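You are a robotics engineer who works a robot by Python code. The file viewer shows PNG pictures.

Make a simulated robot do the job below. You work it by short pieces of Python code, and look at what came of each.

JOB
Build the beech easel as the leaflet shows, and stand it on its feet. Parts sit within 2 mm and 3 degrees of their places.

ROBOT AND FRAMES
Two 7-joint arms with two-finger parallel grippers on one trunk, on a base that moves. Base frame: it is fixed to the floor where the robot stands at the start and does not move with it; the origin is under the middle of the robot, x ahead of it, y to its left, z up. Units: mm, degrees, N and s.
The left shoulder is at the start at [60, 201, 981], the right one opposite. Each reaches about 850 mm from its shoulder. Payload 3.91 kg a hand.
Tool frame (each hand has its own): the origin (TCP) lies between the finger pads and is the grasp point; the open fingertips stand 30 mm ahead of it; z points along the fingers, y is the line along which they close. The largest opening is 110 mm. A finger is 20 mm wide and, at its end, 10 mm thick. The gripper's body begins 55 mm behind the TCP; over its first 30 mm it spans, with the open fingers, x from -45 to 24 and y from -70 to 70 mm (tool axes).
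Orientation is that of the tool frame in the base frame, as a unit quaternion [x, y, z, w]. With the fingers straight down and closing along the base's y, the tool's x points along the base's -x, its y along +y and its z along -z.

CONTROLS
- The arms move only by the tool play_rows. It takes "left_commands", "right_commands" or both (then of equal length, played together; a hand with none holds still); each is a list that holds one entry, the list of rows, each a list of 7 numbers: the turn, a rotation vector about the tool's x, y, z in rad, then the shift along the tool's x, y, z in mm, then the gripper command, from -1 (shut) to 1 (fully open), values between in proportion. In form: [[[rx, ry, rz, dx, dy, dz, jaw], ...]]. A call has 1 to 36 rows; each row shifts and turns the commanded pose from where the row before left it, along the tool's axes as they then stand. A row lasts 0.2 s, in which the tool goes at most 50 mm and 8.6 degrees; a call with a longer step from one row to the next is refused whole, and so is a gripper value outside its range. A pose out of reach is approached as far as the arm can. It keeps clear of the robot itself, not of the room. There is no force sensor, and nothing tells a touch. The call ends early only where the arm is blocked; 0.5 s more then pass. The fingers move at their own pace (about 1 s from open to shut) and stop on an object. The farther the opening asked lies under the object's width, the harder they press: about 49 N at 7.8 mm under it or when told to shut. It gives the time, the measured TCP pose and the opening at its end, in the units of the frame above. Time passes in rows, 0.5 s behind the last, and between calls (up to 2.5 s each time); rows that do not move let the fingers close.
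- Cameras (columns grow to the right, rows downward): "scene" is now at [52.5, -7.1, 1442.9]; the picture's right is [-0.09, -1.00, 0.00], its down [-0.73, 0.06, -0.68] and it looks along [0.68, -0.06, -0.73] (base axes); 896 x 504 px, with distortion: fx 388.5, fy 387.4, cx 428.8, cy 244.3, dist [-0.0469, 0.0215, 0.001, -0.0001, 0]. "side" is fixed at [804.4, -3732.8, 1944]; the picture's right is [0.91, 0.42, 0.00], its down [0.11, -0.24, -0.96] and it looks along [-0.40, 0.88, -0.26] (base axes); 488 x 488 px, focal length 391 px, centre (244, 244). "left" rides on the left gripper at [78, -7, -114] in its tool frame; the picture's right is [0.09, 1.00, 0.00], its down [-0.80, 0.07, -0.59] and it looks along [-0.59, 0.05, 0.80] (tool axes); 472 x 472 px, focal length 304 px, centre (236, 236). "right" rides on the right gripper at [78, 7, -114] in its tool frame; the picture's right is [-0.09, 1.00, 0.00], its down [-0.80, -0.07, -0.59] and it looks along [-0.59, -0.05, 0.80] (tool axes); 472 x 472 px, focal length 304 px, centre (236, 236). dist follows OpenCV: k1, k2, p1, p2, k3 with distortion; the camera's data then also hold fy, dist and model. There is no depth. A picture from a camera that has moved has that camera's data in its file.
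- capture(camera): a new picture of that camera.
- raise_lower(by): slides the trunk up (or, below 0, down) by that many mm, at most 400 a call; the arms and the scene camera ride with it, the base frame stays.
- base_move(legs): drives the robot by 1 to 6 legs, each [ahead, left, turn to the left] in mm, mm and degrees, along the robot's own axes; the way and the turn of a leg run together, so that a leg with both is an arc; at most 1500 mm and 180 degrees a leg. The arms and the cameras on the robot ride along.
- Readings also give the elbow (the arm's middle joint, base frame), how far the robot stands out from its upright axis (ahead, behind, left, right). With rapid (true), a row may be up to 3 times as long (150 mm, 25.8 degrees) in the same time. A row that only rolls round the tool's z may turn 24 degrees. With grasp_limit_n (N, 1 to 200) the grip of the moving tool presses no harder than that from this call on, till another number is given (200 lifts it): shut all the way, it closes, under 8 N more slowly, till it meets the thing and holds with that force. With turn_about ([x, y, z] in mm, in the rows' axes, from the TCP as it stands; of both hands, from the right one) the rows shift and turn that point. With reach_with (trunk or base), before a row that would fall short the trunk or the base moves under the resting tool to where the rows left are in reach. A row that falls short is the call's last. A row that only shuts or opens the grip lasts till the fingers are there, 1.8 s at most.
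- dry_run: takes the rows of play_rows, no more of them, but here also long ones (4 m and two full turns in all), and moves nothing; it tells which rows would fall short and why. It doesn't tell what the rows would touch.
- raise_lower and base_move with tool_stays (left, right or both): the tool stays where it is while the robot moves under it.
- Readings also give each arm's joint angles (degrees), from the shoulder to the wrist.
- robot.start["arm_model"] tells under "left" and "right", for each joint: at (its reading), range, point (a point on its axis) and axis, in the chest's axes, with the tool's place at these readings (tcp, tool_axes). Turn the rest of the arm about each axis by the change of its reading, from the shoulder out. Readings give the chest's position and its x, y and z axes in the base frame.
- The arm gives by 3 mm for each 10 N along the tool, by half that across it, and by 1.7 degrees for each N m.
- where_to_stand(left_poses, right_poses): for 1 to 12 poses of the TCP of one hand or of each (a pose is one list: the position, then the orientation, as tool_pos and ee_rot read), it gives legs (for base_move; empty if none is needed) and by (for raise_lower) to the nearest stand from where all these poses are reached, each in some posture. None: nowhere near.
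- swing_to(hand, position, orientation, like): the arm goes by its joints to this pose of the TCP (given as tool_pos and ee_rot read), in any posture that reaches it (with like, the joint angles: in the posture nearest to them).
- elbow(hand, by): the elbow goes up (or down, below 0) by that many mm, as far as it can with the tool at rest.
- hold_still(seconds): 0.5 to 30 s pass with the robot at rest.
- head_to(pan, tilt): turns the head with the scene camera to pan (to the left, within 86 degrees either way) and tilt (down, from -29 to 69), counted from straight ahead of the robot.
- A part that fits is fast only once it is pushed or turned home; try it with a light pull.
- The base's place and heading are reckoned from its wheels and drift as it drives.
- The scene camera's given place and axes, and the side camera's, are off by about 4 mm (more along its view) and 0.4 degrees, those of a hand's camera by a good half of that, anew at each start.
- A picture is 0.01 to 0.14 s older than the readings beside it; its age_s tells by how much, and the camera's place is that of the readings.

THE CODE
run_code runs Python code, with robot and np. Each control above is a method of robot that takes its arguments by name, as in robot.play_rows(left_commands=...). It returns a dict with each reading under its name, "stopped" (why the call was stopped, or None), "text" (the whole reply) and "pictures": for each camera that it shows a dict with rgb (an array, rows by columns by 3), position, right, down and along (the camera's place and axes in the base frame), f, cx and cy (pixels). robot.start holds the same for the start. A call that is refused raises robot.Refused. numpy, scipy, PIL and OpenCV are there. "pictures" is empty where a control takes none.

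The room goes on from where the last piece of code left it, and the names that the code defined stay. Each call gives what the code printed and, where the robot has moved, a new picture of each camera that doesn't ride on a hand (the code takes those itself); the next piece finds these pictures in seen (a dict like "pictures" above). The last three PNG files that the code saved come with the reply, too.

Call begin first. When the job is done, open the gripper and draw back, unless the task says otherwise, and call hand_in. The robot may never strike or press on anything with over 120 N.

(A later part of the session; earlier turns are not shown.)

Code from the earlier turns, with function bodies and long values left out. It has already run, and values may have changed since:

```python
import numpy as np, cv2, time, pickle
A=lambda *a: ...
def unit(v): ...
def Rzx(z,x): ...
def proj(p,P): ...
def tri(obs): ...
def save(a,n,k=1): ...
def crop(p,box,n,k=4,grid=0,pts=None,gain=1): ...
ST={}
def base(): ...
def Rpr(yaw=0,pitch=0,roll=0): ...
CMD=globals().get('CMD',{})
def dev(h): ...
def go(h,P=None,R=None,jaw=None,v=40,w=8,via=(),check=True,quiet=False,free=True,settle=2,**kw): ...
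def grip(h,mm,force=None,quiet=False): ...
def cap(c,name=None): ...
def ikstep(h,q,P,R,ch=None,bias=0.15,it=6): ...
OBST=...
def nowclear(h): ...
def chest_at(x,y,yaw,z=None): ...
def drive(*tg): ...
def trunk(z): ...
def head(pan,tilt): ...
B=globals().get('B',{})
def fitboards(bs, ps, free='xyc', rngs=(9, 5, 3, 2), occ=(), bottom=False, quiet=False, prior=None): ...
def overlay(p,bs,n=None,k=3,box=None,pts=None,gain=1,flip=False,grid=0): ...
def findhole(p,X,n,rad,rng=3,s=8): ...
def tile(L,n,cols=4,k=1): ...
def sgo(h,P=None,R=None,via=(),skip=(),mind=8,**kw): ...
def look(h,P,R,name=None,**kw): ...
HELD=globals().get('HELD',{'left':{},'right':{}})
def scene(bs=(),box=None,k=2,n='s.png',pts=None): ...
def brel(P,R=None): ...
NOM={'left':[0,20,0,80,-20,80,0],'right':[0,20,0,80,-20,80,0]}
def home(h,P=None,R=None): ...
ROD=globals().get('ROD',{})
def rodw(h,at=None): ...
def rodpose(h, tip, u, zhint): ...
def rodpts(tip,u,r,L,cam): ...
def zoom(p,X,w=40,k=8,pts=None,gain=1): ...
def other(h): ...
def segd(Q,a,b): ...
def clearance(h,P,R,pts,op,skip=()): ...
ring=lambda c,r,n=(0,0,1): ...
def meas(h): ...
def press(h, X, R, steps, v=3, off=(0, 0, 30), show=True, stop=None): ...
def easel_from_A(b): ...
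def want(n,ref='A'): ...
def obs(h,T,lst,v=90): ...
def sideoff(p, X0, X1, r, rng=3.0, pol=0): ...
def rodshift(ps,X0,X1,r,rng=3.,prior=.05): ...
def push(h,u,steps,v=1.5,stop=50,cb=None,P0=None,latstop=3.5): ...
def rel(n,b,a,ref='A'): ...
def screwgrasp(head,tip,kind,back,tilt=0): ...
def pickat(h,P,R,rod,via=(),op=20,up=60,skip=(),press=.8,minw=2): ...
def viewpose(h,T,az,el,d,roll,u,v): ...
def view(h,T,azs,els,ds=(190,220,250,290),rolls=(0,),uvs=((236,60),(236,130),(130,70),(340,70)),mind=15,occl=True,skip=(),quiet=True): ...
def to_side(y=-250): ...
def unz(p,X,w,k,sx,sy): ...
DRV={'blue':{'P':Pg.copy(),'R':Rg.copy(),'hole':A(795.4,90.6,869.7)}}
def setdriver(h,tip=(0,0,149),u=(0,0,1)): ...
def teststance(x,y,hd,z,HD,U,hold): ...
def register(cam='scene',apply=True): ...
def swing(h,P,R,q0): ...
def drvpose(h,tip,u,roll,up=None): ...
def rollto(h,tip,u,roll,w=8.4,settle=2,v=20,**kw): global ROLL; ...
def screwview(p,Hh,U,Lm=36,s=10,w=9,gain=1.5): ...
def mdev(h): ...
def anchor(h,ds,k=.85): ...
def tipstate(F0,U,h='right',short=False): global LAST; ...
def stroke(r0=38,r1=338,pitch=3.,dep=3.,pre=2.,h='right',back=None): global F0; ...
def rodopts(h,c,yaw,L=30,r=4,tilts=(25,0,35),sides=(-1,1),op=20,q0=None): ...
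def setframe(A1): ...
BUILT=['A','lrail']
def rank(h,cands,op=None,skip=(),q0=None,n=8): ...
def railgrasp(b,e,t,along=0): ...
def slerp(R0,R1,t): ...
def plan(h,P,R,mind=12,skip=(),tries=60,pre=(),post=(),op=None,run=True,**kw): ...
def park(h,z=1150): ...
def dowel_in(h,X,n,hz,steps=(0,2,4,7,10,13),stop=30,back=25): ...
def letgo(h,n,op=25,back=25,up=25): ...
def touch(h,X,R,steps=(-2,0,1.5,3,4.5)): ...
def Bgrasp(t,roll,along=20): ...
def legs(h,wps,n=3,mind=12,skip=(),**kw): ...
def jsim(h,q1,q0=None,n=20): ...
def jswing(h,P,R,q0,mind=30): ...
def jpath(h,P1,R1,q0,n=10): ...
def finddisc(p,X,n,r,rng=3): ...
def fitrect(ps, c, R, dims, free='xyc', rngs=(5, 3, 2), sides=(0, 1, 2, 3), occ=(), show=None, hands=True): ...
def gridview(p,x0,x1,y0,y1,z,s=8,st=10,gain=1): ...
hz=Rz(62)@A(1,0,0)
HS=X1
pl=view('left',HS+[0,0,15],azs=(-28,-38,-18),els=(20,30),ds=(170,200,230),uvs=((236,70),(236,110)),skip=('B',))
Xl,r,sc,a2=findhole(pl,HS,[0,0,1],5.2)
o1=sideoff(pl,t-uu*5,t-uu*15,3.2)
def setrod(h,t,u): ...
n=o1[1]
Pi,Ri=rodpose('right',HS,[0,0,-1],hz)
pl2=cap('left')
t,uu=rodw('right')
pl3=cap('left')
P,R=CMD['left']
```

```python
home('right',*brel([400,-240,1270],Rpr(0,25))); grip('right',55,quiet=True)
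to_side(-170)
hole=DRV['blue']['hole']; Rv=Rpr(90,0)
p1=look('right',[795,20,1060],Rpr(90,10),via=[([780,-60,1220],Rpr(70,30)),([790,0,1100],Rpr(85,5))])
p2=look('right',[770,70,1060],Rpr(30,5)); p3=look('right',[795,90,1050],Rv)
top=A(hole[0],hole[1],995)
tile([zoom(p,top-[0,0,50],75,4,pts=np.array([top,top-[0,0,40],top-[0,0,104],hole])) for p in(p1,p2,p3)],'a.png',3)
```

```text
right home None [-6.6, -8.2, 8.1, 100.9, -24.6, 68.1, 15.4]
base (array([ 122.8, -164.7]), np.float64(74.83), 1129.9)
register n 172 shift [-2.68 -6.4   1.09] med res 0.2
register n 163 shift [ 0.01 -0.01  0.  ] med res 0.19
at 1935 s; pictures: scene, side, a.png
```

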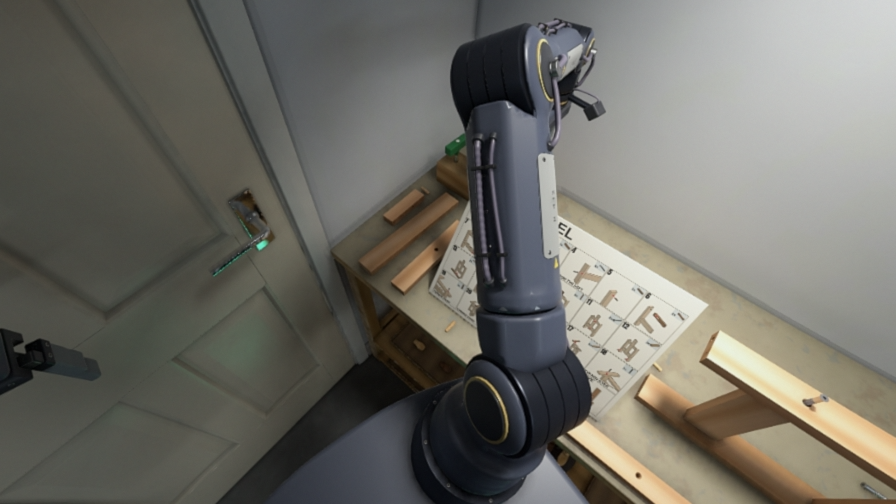

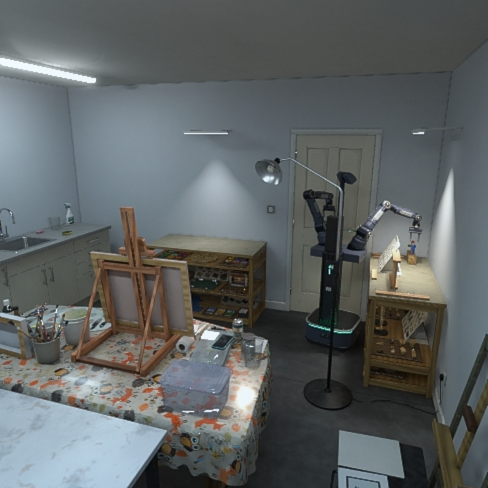

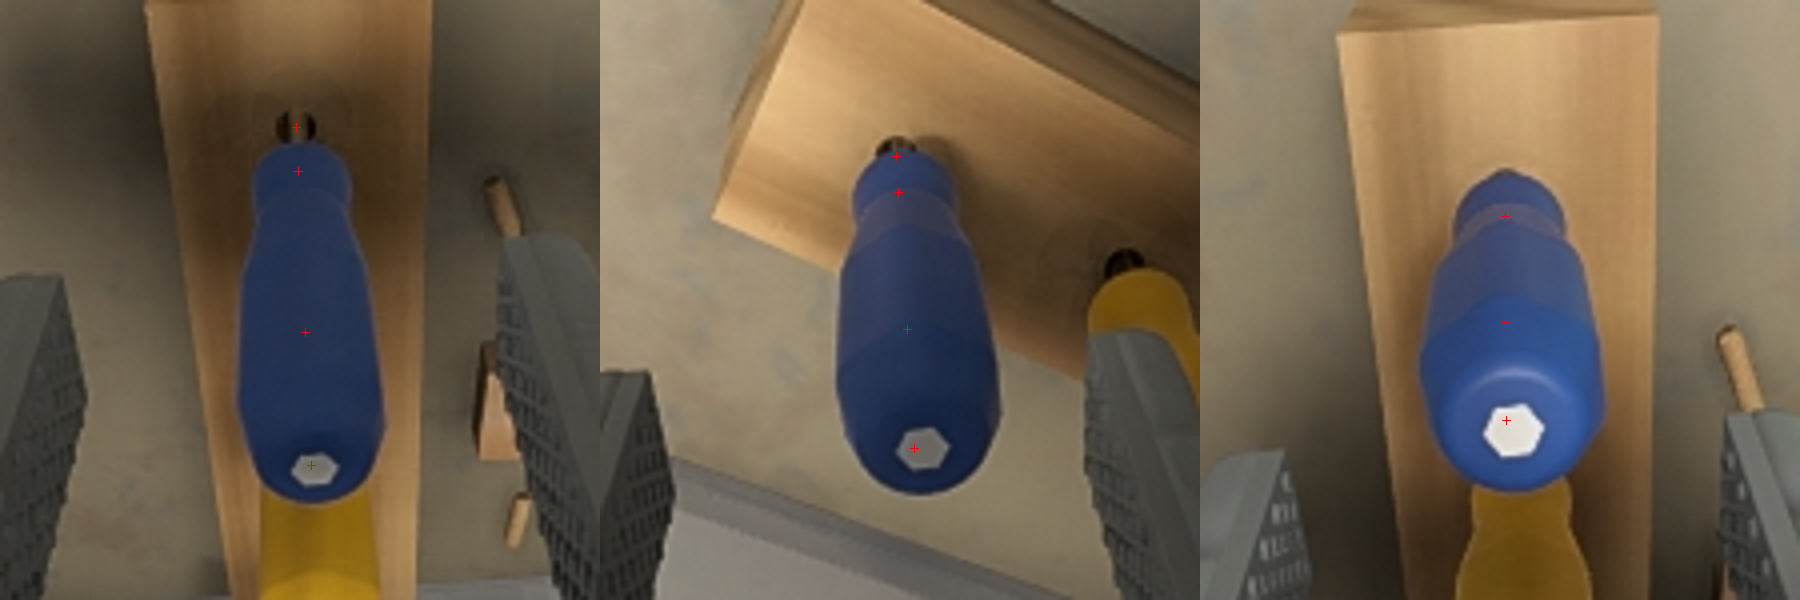

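```python
src='''
def drv_axis(ps,hole,ztop=995,rc=10.3):
    top=A(hole[0],hole[1],ztop); obs_=[]
    for p in ps:
        X,r,sc,a=finddisc(p,top,[0,0,1],4.0,rng=7); obs_.append((p,*proj(p,X)[0]))
    T,res=tri(obs_); c0=A(hole[0],hole[1],897); c0=c0+(T-top)*[.45,.45,0]
    d=rodshift(ps,c0-[0,0,4],c0+[0,0,3],rc,rng=3); c=c0+d; print('top',T.round(2),res,'collar',c.round(2)); return T,c
def drv_take(name,T,c,h='right',below=42):
    u=unit(c-T); R=Rzx(u,Rpr(90,0)[:,0]); P=T+u*below; ob=OBST.pop(name); DRV[name].update(P=P,R=R,ob=ob)
    sgo(h,P-u*90,R,jaw=48,quiet=True); anchor(h,[mdev(h)],.6); sgo(h,P,R,v=15,quiet=True,mind=5); d=mdev(h); go(h,P-d[:3]*.5,R,quiet=True)
    grip(h,0); go(h,P-u*40,R,v=10,quiet=True,free=False); go(h,P-u*95,R,v=15,quiet=True); setdriver(h,tip=(0,0,147.5))
def drv_out(h='right'):
    sgo(h,*brel([400,-240,1270],Rpr(0,25)),via=[([790,0,1100],Rpr(85,5)),([780,-60,1220],Rpr(70,30))],quiet=True)
def drv_put(name,h='right'):
    hole=DRV[name]['hole']; Rv=Rpr(90,0); L=ROD[h]['tip'][2]; off=Rv@(ROD[h]['tip']*[1,1,0])
    via=[([780,-60,1220],Rpr(70,30)),([790,0,1100],Rpr(85,5))]+([([hole[0],hole[1]-30,1170],Rv)] if hole[1]>120 else [])
    if hole[1]>120: via[1]=([790,0,1170],Rpr(85,5))
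    sgo(h,hole+A(0,0,L+25)-off,Rv,via=via,quiet=True); p=cap(h); X,r,sc,a=findhole(p,hole,[0,0,1],5,rng=6); print('hole',X,r,sc); assert sc>.2
    anchor(h,[mdev(h)],.8); go(h,X+A(0,0,L+6)-off,Rv,v=10,quiet=True); go(h,X+A(0,0,L-10)-off,Rv,v=5,free=False,quiet=True); assert abs(dev(h)[0][2])<2.5
    zt=DRV[name]['P'][2]; go(h,A(X[0],X[1],zt+4)-off,Rv,v=12,free=False,quiet=True); go(h,A(X[0],X[1],zt+.5)-off,Rv,v=2,free=False)
    grip(h,48); HELD[h]={}; B.pop('drvh',None); B.pop('drvs',None); go(h,A(X[0],X[1],1050),Rv,v=20,quiet=True); OBST[name]=DRV[name]['ob']; DRV[name]['hole']=X
    return cap(h)
def finddisc(p,X,n,r,rng=3):
    q=dict(p); q['rgb']=255-p['rgb']; return findhole(q,X,n,r,rng)
'''
open('lib19.py','w').write(src); exec(src)
T,c=drv_axis([p1,p2,p3],hole); print(np.degrees(unit(c-T)[:2]))
assert np.linalg.norm(unit(c-T)[:2])<.05
drv_take('blue',T,c)
p=cap('right'); save(crop(p,(176,80,296,200),None,6,pts=proj(p,rodw('right',p['right_pose'])[0]),gain=1.3),'a.png')
```

```text
rod offs [-0.3, -1.2, 1.7] -> [-0.78 -1.76  0.  ]
top [794.64  91.33 995.36] [0.35, 0.27, 0.69] collar [794.28  88.82 897.  ]
[-0.214 -1.46 ]
right opening 27.1 dev [0.5 0.2 0.8] [ 0.   0.2 -0. ]
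at 1942 s; pictures: scene, side, a.png
```

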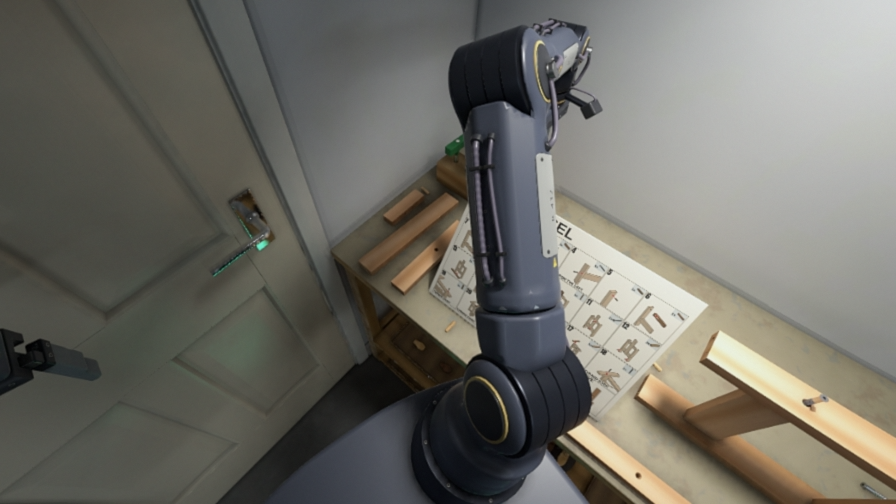

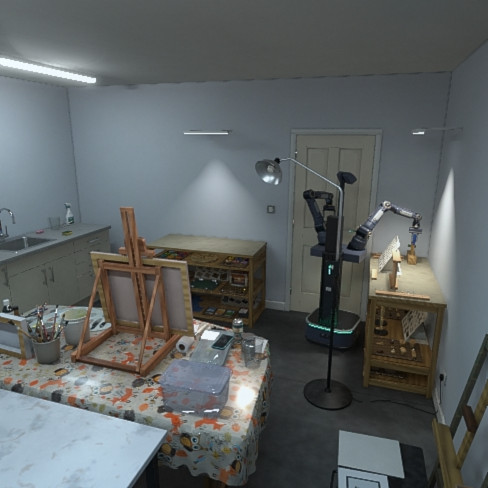

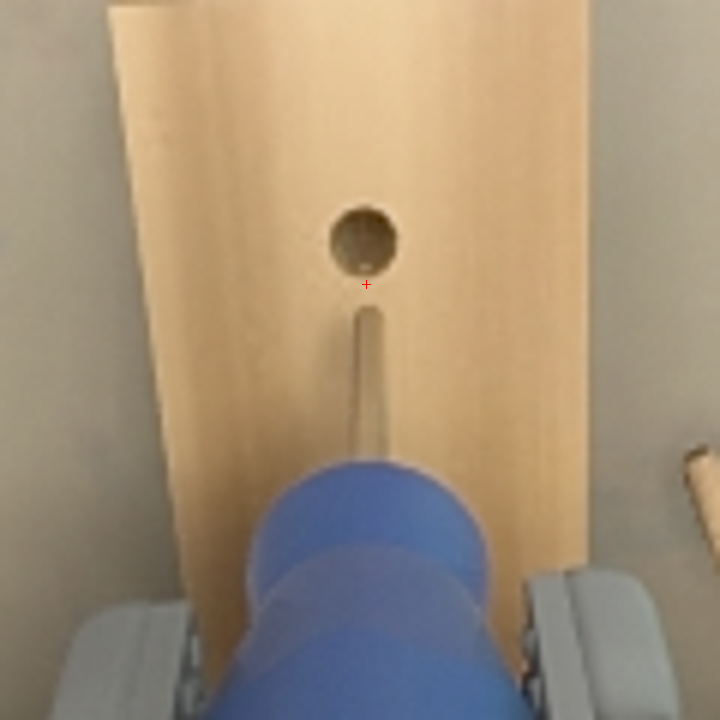

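```python
setdriver('right',tip=(-5,0,147.4),u=unit(A(-5,0,147.4)))
X,r,sc,a=findhole(p,hole,[0,0,1],5,rng=6); print(X,r,sc)
Rq=Rzx([0,0,-1],Rv[:,0])@Rzx(ROD['right']['u'],[1,0,0]).T
def tipgo(t,**kw): go('right',A(t)-Rq@ROD['right']['tip'],Rq,quiet=True,**kw)
tipgo(X+[0,0,8],v=10); p=cap('right'); a1=crop(p,(176,80,296,200),None,5,pts=proj(p,rodw('right',p['right_pose'])[0]),gain=1.3)
tipgo(X-[0,0,10],v=5,free=False); assert abs(dev('right')[0][2])<2.5
tipgo(A(X[0],X[1],810),v=12,free=False); tipgo(A(X[0],X[1],806.2),v=2,free=False); print(dev('right'))
grip('right',48); go('right',A(X[0],X[1],953.3),Rv,v=3); grip('right',0)
go('right',A(X[0],X[1],995),Rv,v=10,free=False,quiet=True); go('right',A(X[0],X[1],1048),Rv,v=15,quiet=True); setdriver('right',tip=(0,0,147.5)); DRV['blue'].update(P=A(X[0],X[1],953.3),R=Rv,hole=X)
p=cap('right'); tile([a1,crop(p,(176,80,296,200),None,5,pts=proj(p,rodw('right',p['right_pose'])[0]),gain=1.3)],'a.png',2)
```

```text
[795.525  90.85  869.7  ] 5.000000000000001 0.3229621164577945
(array([ 0.9, -0.8,  0.9]), array([ 0.2, -0.1, -0.1]))
right opening 48.2 dev [ 1.1 -0.7  0.9] [-0.  -0.  -0.1]
right at [796.1  90.3 954.4] err [ 0.6 -0.5  1.1] rot [-0.1 -0.1 -0.1] open 48.2 elb [ 522.   52. 1312.] 
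right opening 27.5 dev [ 0.6 -0.2  0.8] [-0.1  0.  -0.1]
at 1954 s; pictures: scene, side, a.png
```

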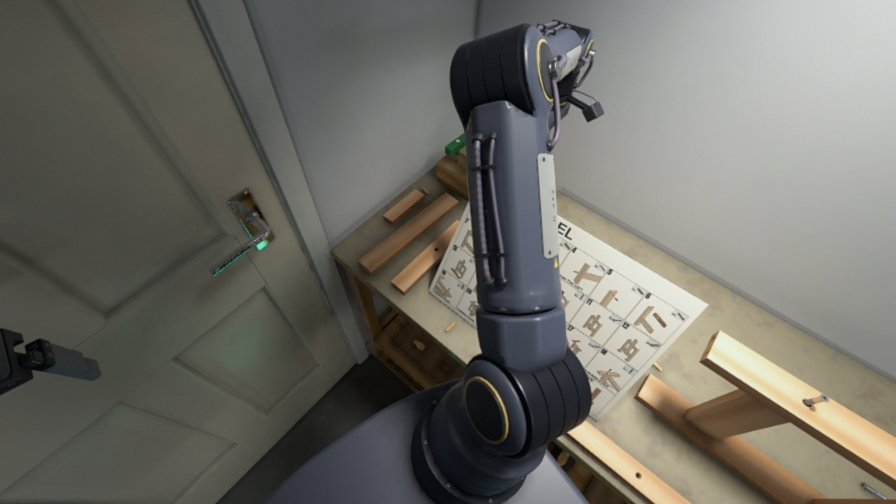

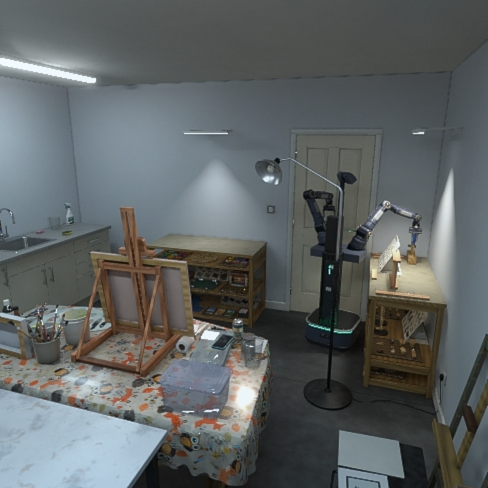

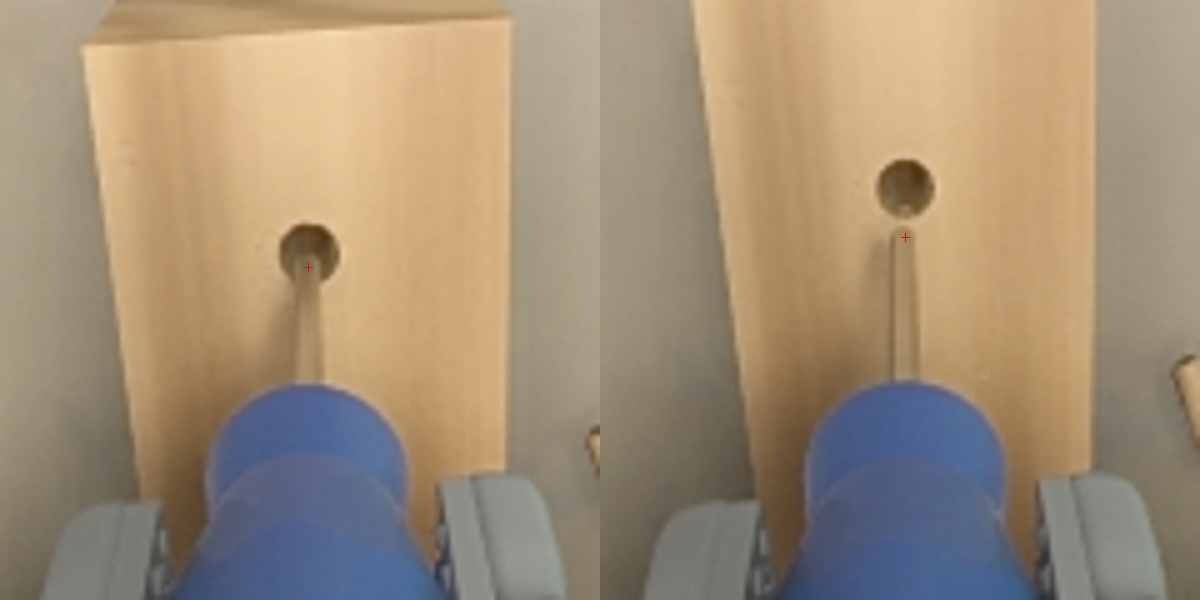

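```python
drv_out()
UPV=A(-1,0,0); U=A(0,0,-1.)
Ph=A(603.6-12,-445,997); Rh=Rpr(-0.7,90,180); print(Rh.round(2))
for (x,y,hd,z) in ((110,-480,0,1130),(110,-480,0,1230),(110,-400,0,1200),(110,-400,0,1130),(100,-330,-10,1150),(80,-330,-25,1150)):
    ch=chest_at(x,y,hd,z); print(x,y,hd,z)
    for zt in(1067,1036):
        q=A(NOM['right']); 
        for ro in(0,):
            q,e,pts=ikstep('right',q,*drvpose('right',A(603,-460,zt),U,ro),ch=ch,it=60); print('  R',zt,ro,q.round(),round(e,1),pts[3].round())
    for q0 in([-20,70,0,120,0,-90,160],[-20,70,0,120,0,-90,-160],[-20,70,0,120,160,90,-20],[-20,70,0,120,-160,90,20]):
        q,e,pts=ikstep('left',A(q0),Ph,Rh,ch=ch,it=60); print('  L',q.round(),round(e,1),pts[3].round())
```

```text
right at [ 450.5  157.5 1270.8] err [ 0.3 -1.1  0.8] rot [ 0.5 -0.3 -0.1] open 27.4 elb [ 432. -239. 1446.] DEVIATES
[[ 0.   -0.01  1.  ]
 [ 0.   -1.   -0.01]
 [ 1.    0.   -0.  ]]
110 -480 0 1130
  R 1067 0 [-34.  42.   2.  59. -18.  92.  37.] 0.0 [ 355. -649. 1411.]
  R 1036 0 [-33.  42.   2.  64. -18.  86.  38.] 0.0 [ 357. -651. 1409.]
  L [ -19.   69.    7.  124.   21. -105.  159.] 0.0 [ 468. -333. 1278.]
  L [ -59.   78.  -30.  124.   43.  -81. -166.] 0.0 [ 339. -518. 1296.]
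  L [ 25.  93.  47. 124. 161. 106. -76.] 0.0 [ 476. -152. 1068.]
  L [ -36.   70.   -9.  124. -148.   97.   -5.] 0.0 [ 424. -415. 1305.]
110 -480 0 1230
  R 1067 0 [-31.  44.   1.  73. -18.  75.  39.] 0.0 [ 369. -650. 1501.]
  R 1036 0 [-30.  46.   1.  76. -19.  70.  40.] 0.0 [ 377. -647. 1494.]
  L [ -11.   88.    6.  113.   11. -111.  157.] 0.0 [ 500. -332. 1266.]
  L [ -50.   94.  -24.  113.   45.  -90. -164.] 0.0 [ 386. -529. 1297.]
  L [ 24. 100.  33. 113. 153. 105. -64.] 0.0 [ 473. -173. 1128.]
  L [ -35.   89.  -13.  113. -146.  101.    3.] 0.0 [ 444. -460. 1303.]
110 -400 0 1200
  R 1067 0 [-25.  35.   1.  78. -19.  77.  32.] 0.0 [ 344. -620. 1489.]
  R 1036 0 [-24.  36.   1.  81. -20.  72.  32.] 0.0 [ 352. -619. 1484.]
  L [ -29.   85.    7.  107.   29. -104.  160.] 0.0 [ 464. -340. 1281.]
  L [ -67.   93.  -28.  107.   58.  -74. -170.] 0.0 [ 300. -496. 1292.]
  L [ 13. 106.  43. 107. 159. 108. -72.] 0.0 [ 486. -162. 1090.]
  L [ -40.   85.   -4.  107. -140.   97.   -9.] 0.0 [ 425. -394. 1303.]
110 -400 0 1130
  R 1067 0 [-27.  33.   2.  68. -19.  89.  31.] 0.0 [ 334. -619. 1424.]
  R 1036 0 [-26.  34.   2.  72. -19.  84.  31.] 0.0 [ 337. -620. 1423.]
  L [ -33.   73.    7.  114.   35. -100.  158.] 0.0 [ 440. -330. 1283.]
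  L [ -73.   83.  -33.  114.   57.  -67. -171.] 0.0 [ 265. -485. 1281.]
  L [ 13. 102.  54. 114. 161. 109. -82.] 0.0 [ 490. -151. 1038.]
  L [ -41.   73.   -1.  114. -140.   95.  -15.] 0.0 [ 413. -362. 1297.]
100 -330 -10 1150
  R 1067 0 [-27.  39.   2.  62. -19.  88.  21.] 0.0 [ 311. -570. 1429.]
  R 1036 0 [-26.  40.   2.  67. -19.  83.  21.] 0.0 [ 314. -572. 1427.]
  L [-33.  77.   5. 106.  43. -99. 159.] 0.0 [ 438. -332. 1284.]
  L [ -74.   89.  -37.  106.   71.  -60. -172.] 14.1 [ 232. -456. 1267.]
  L [ 13. 106.  55. 107. 160. 113. -82.] 0.0 [ 510. -159. 1036.]
  L [ -39.   77.   -1.  107. -132.   95.  -17.] 0.0 [ 414. -352. 1294.]
80 -330 -25 1150
  R 1067 0 [-39.  60.   1.  34. -16.  99.  13.] 0.0 [ 303. -531. 1372.]
  R 1036 0 [-37.  59.   3.  41. -18.  93.  15.] 0.0 [ 302. -540. 1374.]
  L [ -19.   72.    4.  114.   44. -105.  163.] 0.0 [ 468. -356. 1285.]
  L [ -55.   82.  -33.  114.   66.  -72. -172.] 6.7 [ 288. -471. 1291.]
  L [ 32. 103.  56. 114. 154. 115. -86.] 9.6 [ 529. -166. 1017.]
  L [ -29.   72.   -6.  114. -129.   97.  -10.] 0.0 [ 428. -390. 1302.]
at 1958 s; pictures: scene, side
```

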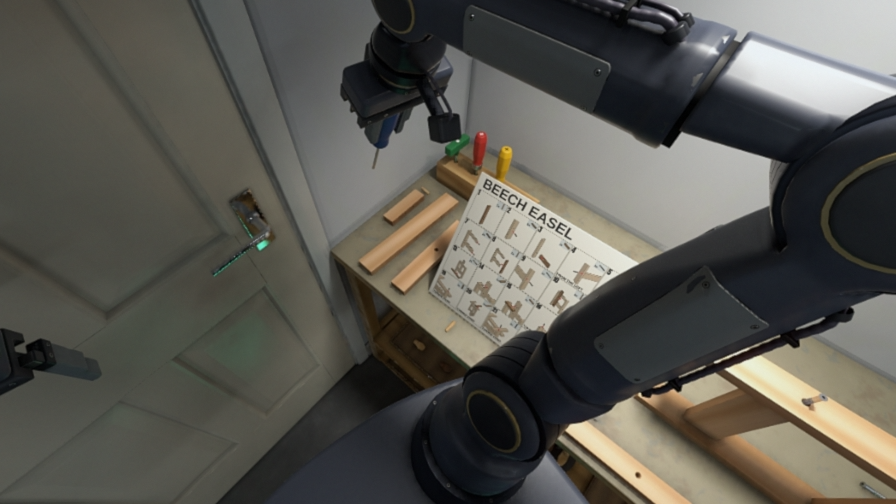

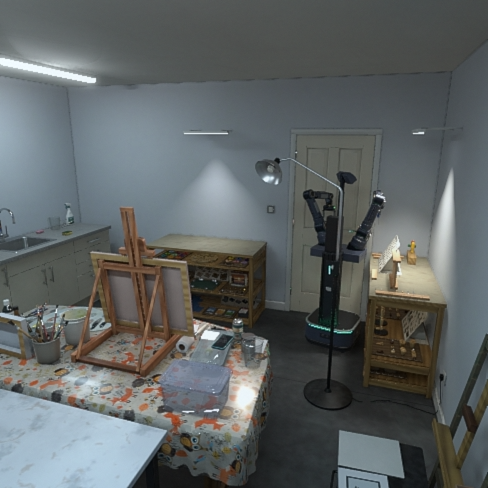

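```python
for (x,y,hd,z) in ((40,-420,0,1200),(20,-400,5,1200),(0,-400,10,1200),(30,-450,15,1200)):
    ch=chest_at(x,y,hd,z); print(x,y,hd,z)
    for zt in(1067,):
        q,e,pts=ikstep('right',NOM['right'],*drvpose('right',A(603,-460,zt),U,0),ch=ch,it=60); print('  R',q.round(),round(e,1),pts[3].round())
    for q0 in([-20,70,0,120,0,-90,160],[-20,70,0,120,-160,90,20]):
        q,e,pts=ikstep('left',A(q0),Ph,Rh,ch=ch,it=60); print('  L',q.round(),round(e,1),pts[3].round())
    q,e,pts=ikstep('left',A(-40,60,0,110,-90,40,110),A(590,-445,950),Rpr(-0.7,55),ch=ch,it=60); print('  L55',q.round(),round(e,1),pts[3].round())
```

```text
40 -420 0 1200
  R [-24.  48.   1.  56. -19.  85.  28.] 0.0 [ 328. -604. 1448.]
  L [-20.  83.   7. 100.  20. -95. 155.] 0.0 [ 414. -311. 1278.]
  L [ -34.   83.   -8.  100. -148.   88.  -11.] 0.0 [ 376. -382. 1303.]
  L55 [ -28.   72.   -1.  101. -136.   51.  150.] 0.0 [ 382. -323. 1353.]
20 -400 5 1200
  R [-17.  44.   0.  58. -19.  84.  25.] 0.0 [ 322. -593. 1451.]
  L [-28.  86.   5.  91.  23. -87. 154.] 0.0 [ 370. -307. 1277.]
  L [ -39.   86.   -8.   91. -147.   81.  -15.] 0.0 [ 339. -361. 1294.]
  L55 [ -33.   76.   -1.   90. -131.   45.  144.] 0.0 [ 345. -311. 1340.]
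0 -400 10 1200
  R [-12.  43.  -0.  58. -19.  84.  24.] 0.0 [ 320. -588. 1450.]
  L [-32.  88.   4.  83.  23. -80. 154.] 0.0 [ 333. -306. 1272.]
  L [ -42.   89.   -9.   83. -148.   75.  -16.] 0.0 [ 305. -356. 1286.]
  L55 [ -36.   79.   -1.   82. -128.   40.  138.] 0.0 [ 314. -307. 1327.]
30 -450 15 1200
  R [-14.  37.  -1.  68. -19.  81.  32.] 0.0 [ 342. -624. 1470.]
  L [-30.  87.   6.  91.  16. -84. 154.] 0.0 [ 356. -308. 1277.]
  L [ -46.   88.  -13.   91. -151.   77.   -8.] 0.0 [ 317. -397. 1298.]
  L55 [ -36.   77.   -1.   91. -138.   42.  145.] 0.0 [ 330. -323. 1341.]
at 1958 s; pictures: none, as the robot has not moved
```

```python
trunk(1200); hd=base()[1]
drive((95,-370,hd),(95,-370,15),(30,-450,15)); head(12,50); register(); register()
print(nowclear('left'),nowclear('right'),base())
scene([B[k] for k in BUILT],k=2)
```

```text
base (array([  31.5, -451. ]), np.float64(15.82), 1144.1)
register n 242 shift [-1.78  7.77 -1.26] med res 0.24
register n 239 shift [-0.04  0.07 -0.01] med res 0.25
register n 243 shift [-0.02  0.03 -0.  ] med res 0.26
{} {} (array([  29.7, -443.1]), np.float64(14.55), 1144.1)
at 1969 s; pictures: scene, side, s.png
```

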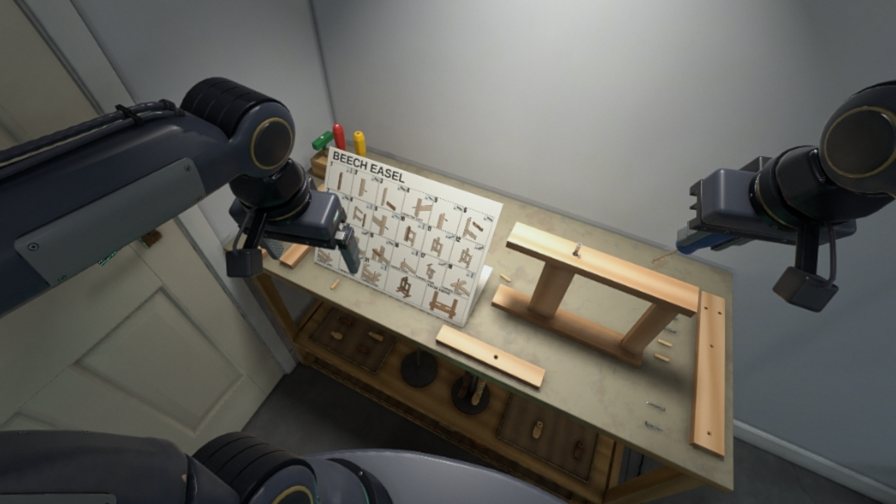

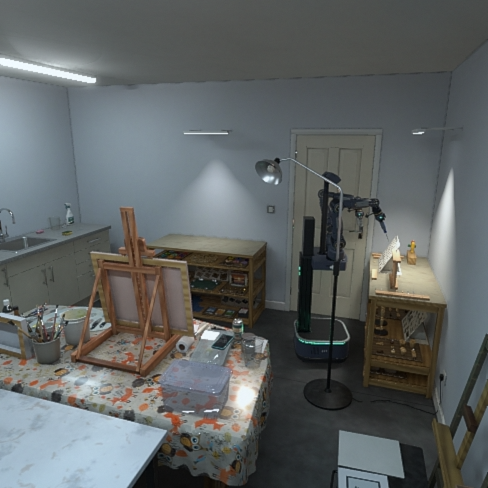

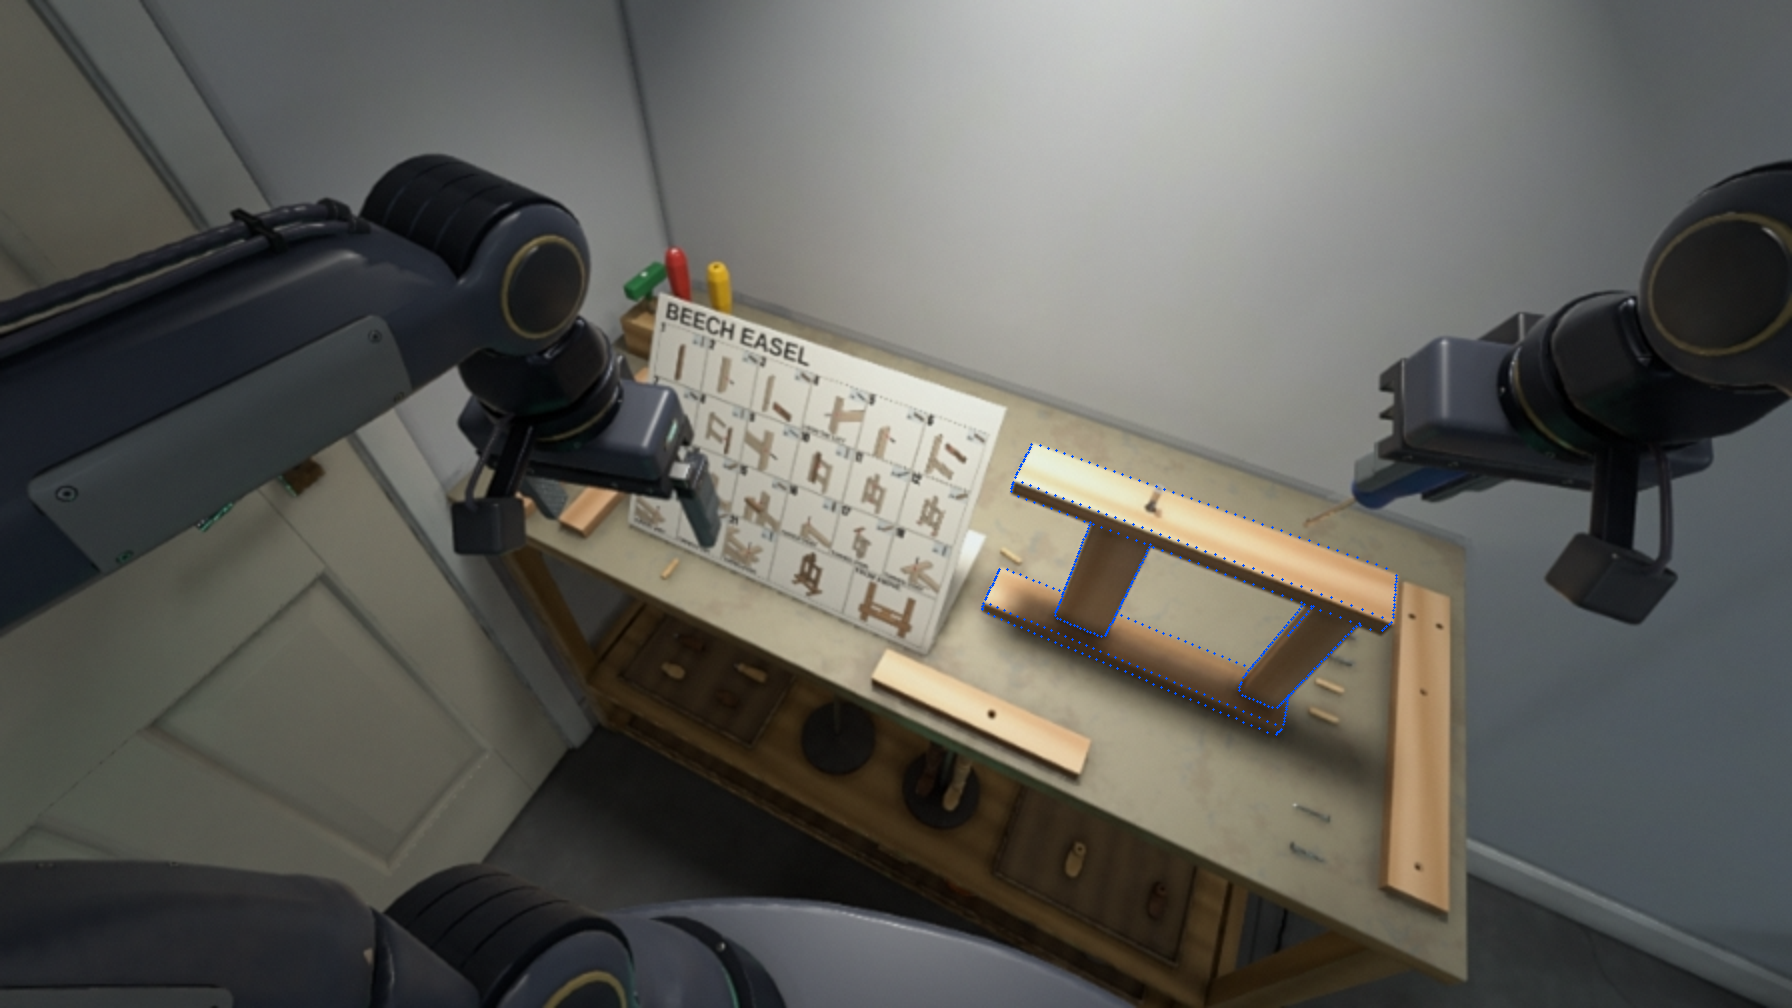

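```python
grip('left',85,quiet=True)
jswing('left',A(470,-430,1090),Rpr(-0.7,85,180),A(-46,75,-13,100,-151,70,-8),mind=35)
sgo('left',Ph-[70,0,0],Rh); print(ST['left_joint angles'])
p=cap('left'); fr=fitboards([B[k] for k in BUILT],[p],'xy',rngs=(7,4,2)); overlay(p,fr,'a.png',3)
```

```text
jswing [ -60.   56.   -9.  124. -139.   75.  -14.] 0.0 {'B': (85, 'hand')}
None [-59.1, 55.3, -7.8, 124.6, -139.1, 75.5, -14.9] 84.8
left at [ 522.2 -445.4  997.7] err [ 0.6 -0.4  0.7] rot [-0.  -0.1 -0.2] open 84.8 elb [ 278. -402. 1304.] 
[-54.0, 77.2, -10.9, 109.1, -144.8, 83.5, -7.2]
fit xy [ 1.88 -2.02] n 166 inl 0.78 c [ 604.8 -506.5  809.8] d [339.4  56.   20. ] ax [-0.012 -1.     0.   ]
at 1976 s; pictures: scene, side, a.png
```

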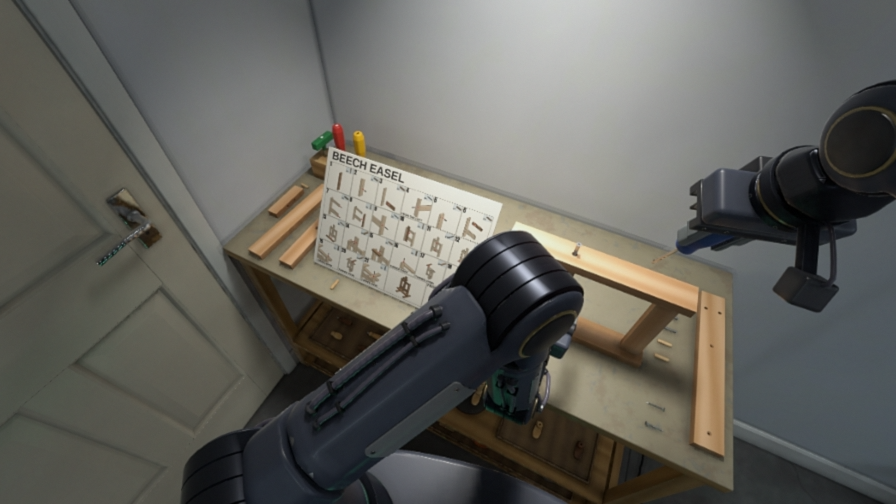

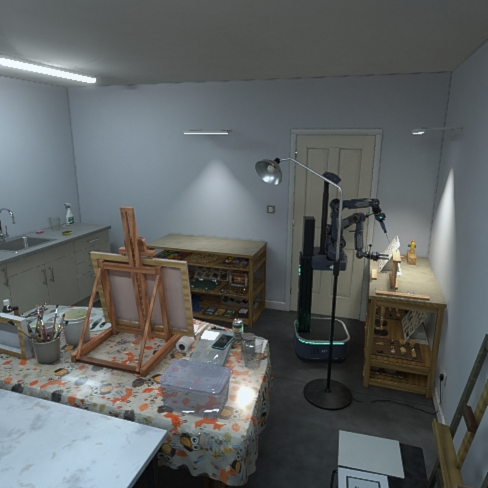

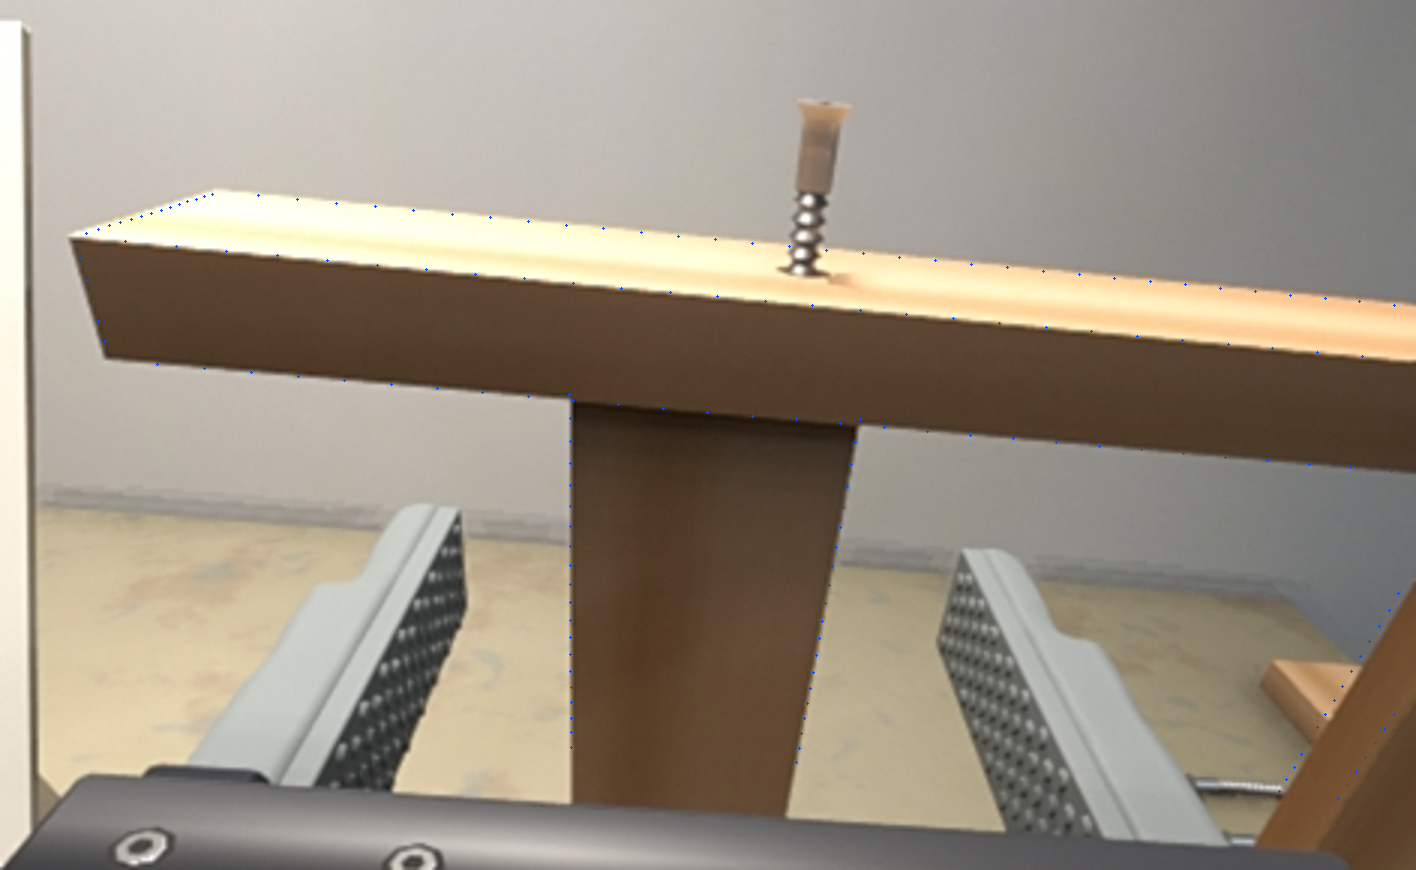

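```python
for k,b in zip(BUILT,fr): B[k]=b
c=B['lrail']['c']; Rh=Rpr(-0.2,90,180)
sgo('left',A(c[0]-13,c[1],997),Rh,v=15,mind=5); grip('left',0)
ROLL=0; HDv=A(604,-461.5,1067)
Pd,Rd=drvpose('right',HDv+[0,0,25],U,0)
plan('right',Pd,Rd,post=[(Pd+[0,0,30],Rd)]); print(ST['right_joint angles'],nowclear('right'))
L=[];PS=[]
for ro in(0,-90,-180):
    rollto('right',HDv+[0,0,18],U,ro); p=cap('right'); print(ST['right_joint angles'],nowclear('right'))
    X,r,sc,a=findhole(p,HDv,-U,2.0,rng=5); p['X']=X; PS.append(p); print(X,r,sc,dev('right'))
    L.append(zoom(p,HDv,25,8,gain=1.2,pts=np.array([X,rodw('right',p['right_pose'])[0]])))
tile(L,'a.png',3)
```

```text
left at [ 590.7 -446.5  997.5] err [-1.8  0.   0.5] rot [ 0.2 -0.  -0.1] open 84.8 elb [ 295. -390. 1291.] 
left opening 59.5 dev [-1.2  0.1  0.3] [0.  0.2 0.2]
plan right try 0 {}
[-9.9, 36.1, 11.9, 55.0, -26.0, 96.2, 33.3] {'lrail': (74, 'held'), 'B': (54, 'held')}
[-9.7, 36.0, 11.9, 56.4, -25.9, 94.9, 33.7] {'lrail': (65, 'held'), 'B': (45, 'held'), 'ohand': (78, 'held')}
[ 608.5 -462.5 1067. ] 1.7999999999999998 0.20981514059776443 (array([ 0.2,  0.2, -1. ]), array([0. , 0.2, 0. ]))
[-1.5, 37.8, 28.4, 56.7, -35.1, 97.3, -51.5] {'lrail': (65, 'held'), 'B': (45, 'held'), 'ohand': (77, 'held')}
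[ 605.125 -466.375 1067.   ] 1.5999999999999999 0.18198959135600257 (array([-0.2,  0.7, -1.7]), array([0.2, 0.1, 0.2]))
[4.1, 40.2, 41.3, 56.8, -42.9, 100.4, -137.5] {'lrail': (65, 'held'), 'B': (45, 'held'), 'ohand': (77, 'held')}
[ 608.375 -464.25  1067.   ] 1.4 0.2649016074780814 (array([ 0. ,  0.7, -1.2]), array([-0.1,  0.2, -0.1]))
at 1988 s; pictures: scene, side, a.png
```

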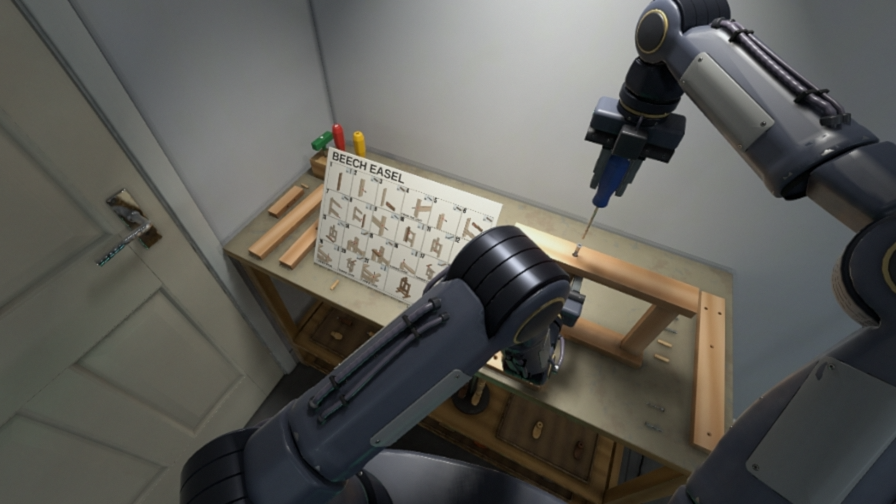

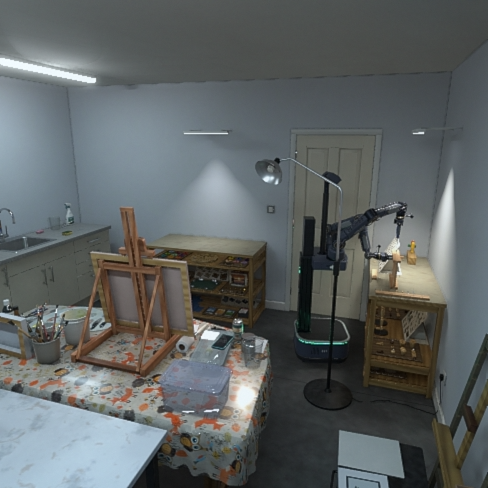

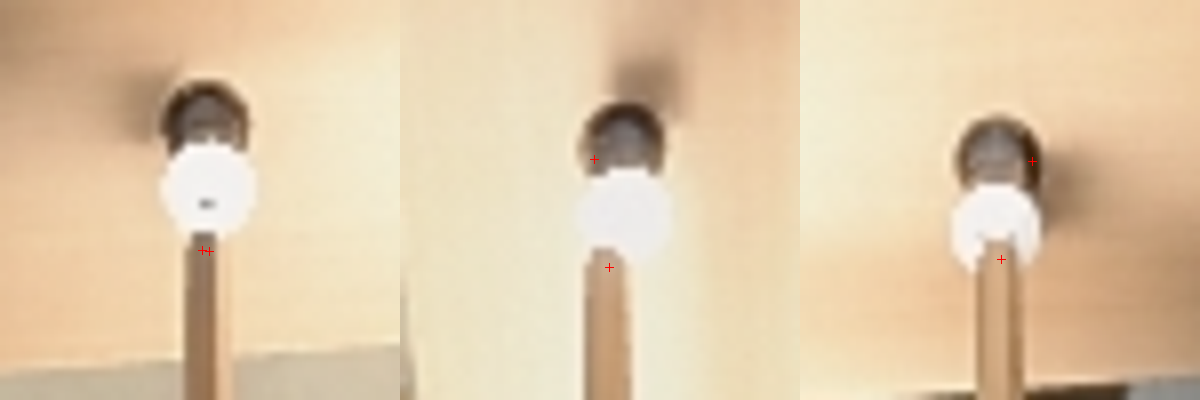

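```python
anchor('right',[mdev('right')],.8)
F0=HDv+A(-2,0.6,0); R0_=-186
rollto('right',F0-U*8,U,R0_); rollto('right',F0-U*2.5,U,R0_,v=3); print(tipstate(F0,U))
pl=cap('left'); pr=cap('right'); Hl=A(604.6,-461.8,1039.3)
def vview(p,Hh,Lm=36,gain=1.):
    return screwview(p,Hh,U,Lm=Lm,gain=gain)
tile([vview(pl,Hl),zoom(pr,F0,15,6,gain=1.)],'a.png',2,2)
```

```text
[r-186 c-2.5 w-2.5 lat[-0.6  0.7  0. ] tw-0.04]
at 1990 s; pictures: scene, side, a.png
```

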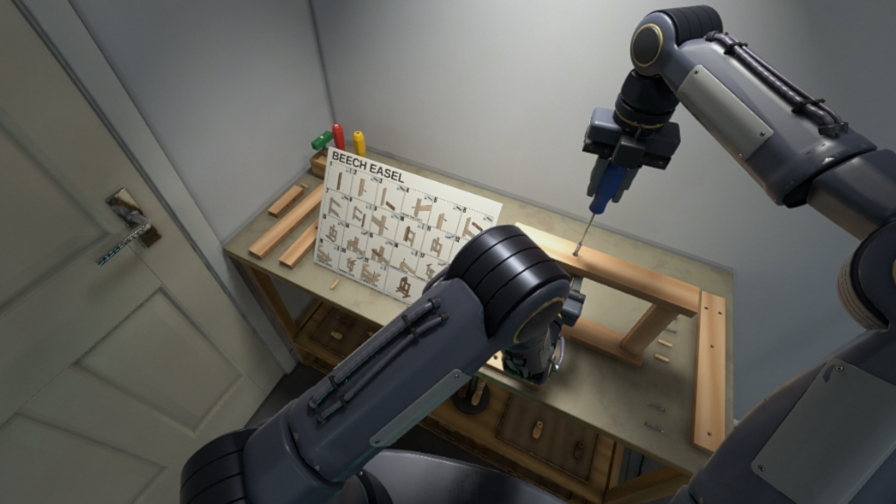

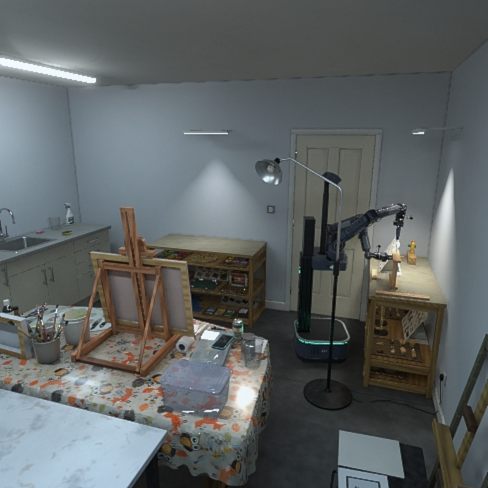

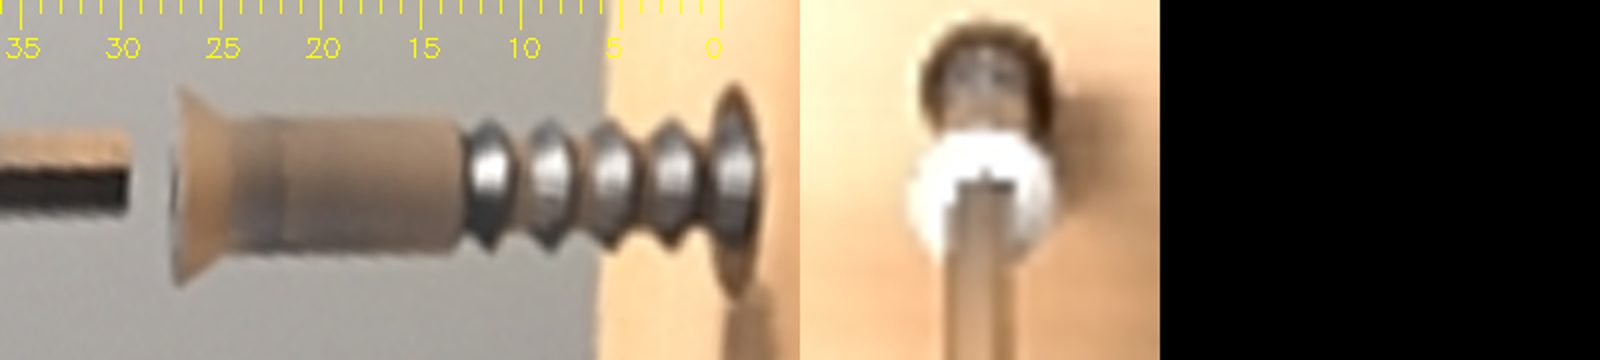

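```python
F0=F0+A(0,-0.6,0)
stroke(R0_,R0_+300)
pl=cap('left'); pr=cap('right'); print(dev('left'))
tile([vview(pl,Hl),zoom(pr,F0,15,6,gain=1.)],'a.png',2,2)
```

```text
[r-186 c2.5 w1.2 lat[-0.4  0.7  0. ] tw-0.00] [r-126 c5.5 w3.3 lat[-0.1  0.8  0. ] tw-0.08] [r114 c7.5 w5.7 lat[-0.5  0.   0. ] tw-0.05] [r111 c-6.0 w-4.2 lat[0.6 0.  0. ] tw0.26] anch [ 0.    0.2  -0.75 -0.05 -0.02 -0.27]
(array([0.1, 0.9, 0.8]), array([0. , 0.2, 0.2]))
at 2011 s; pictures: scene, side, a.png
```

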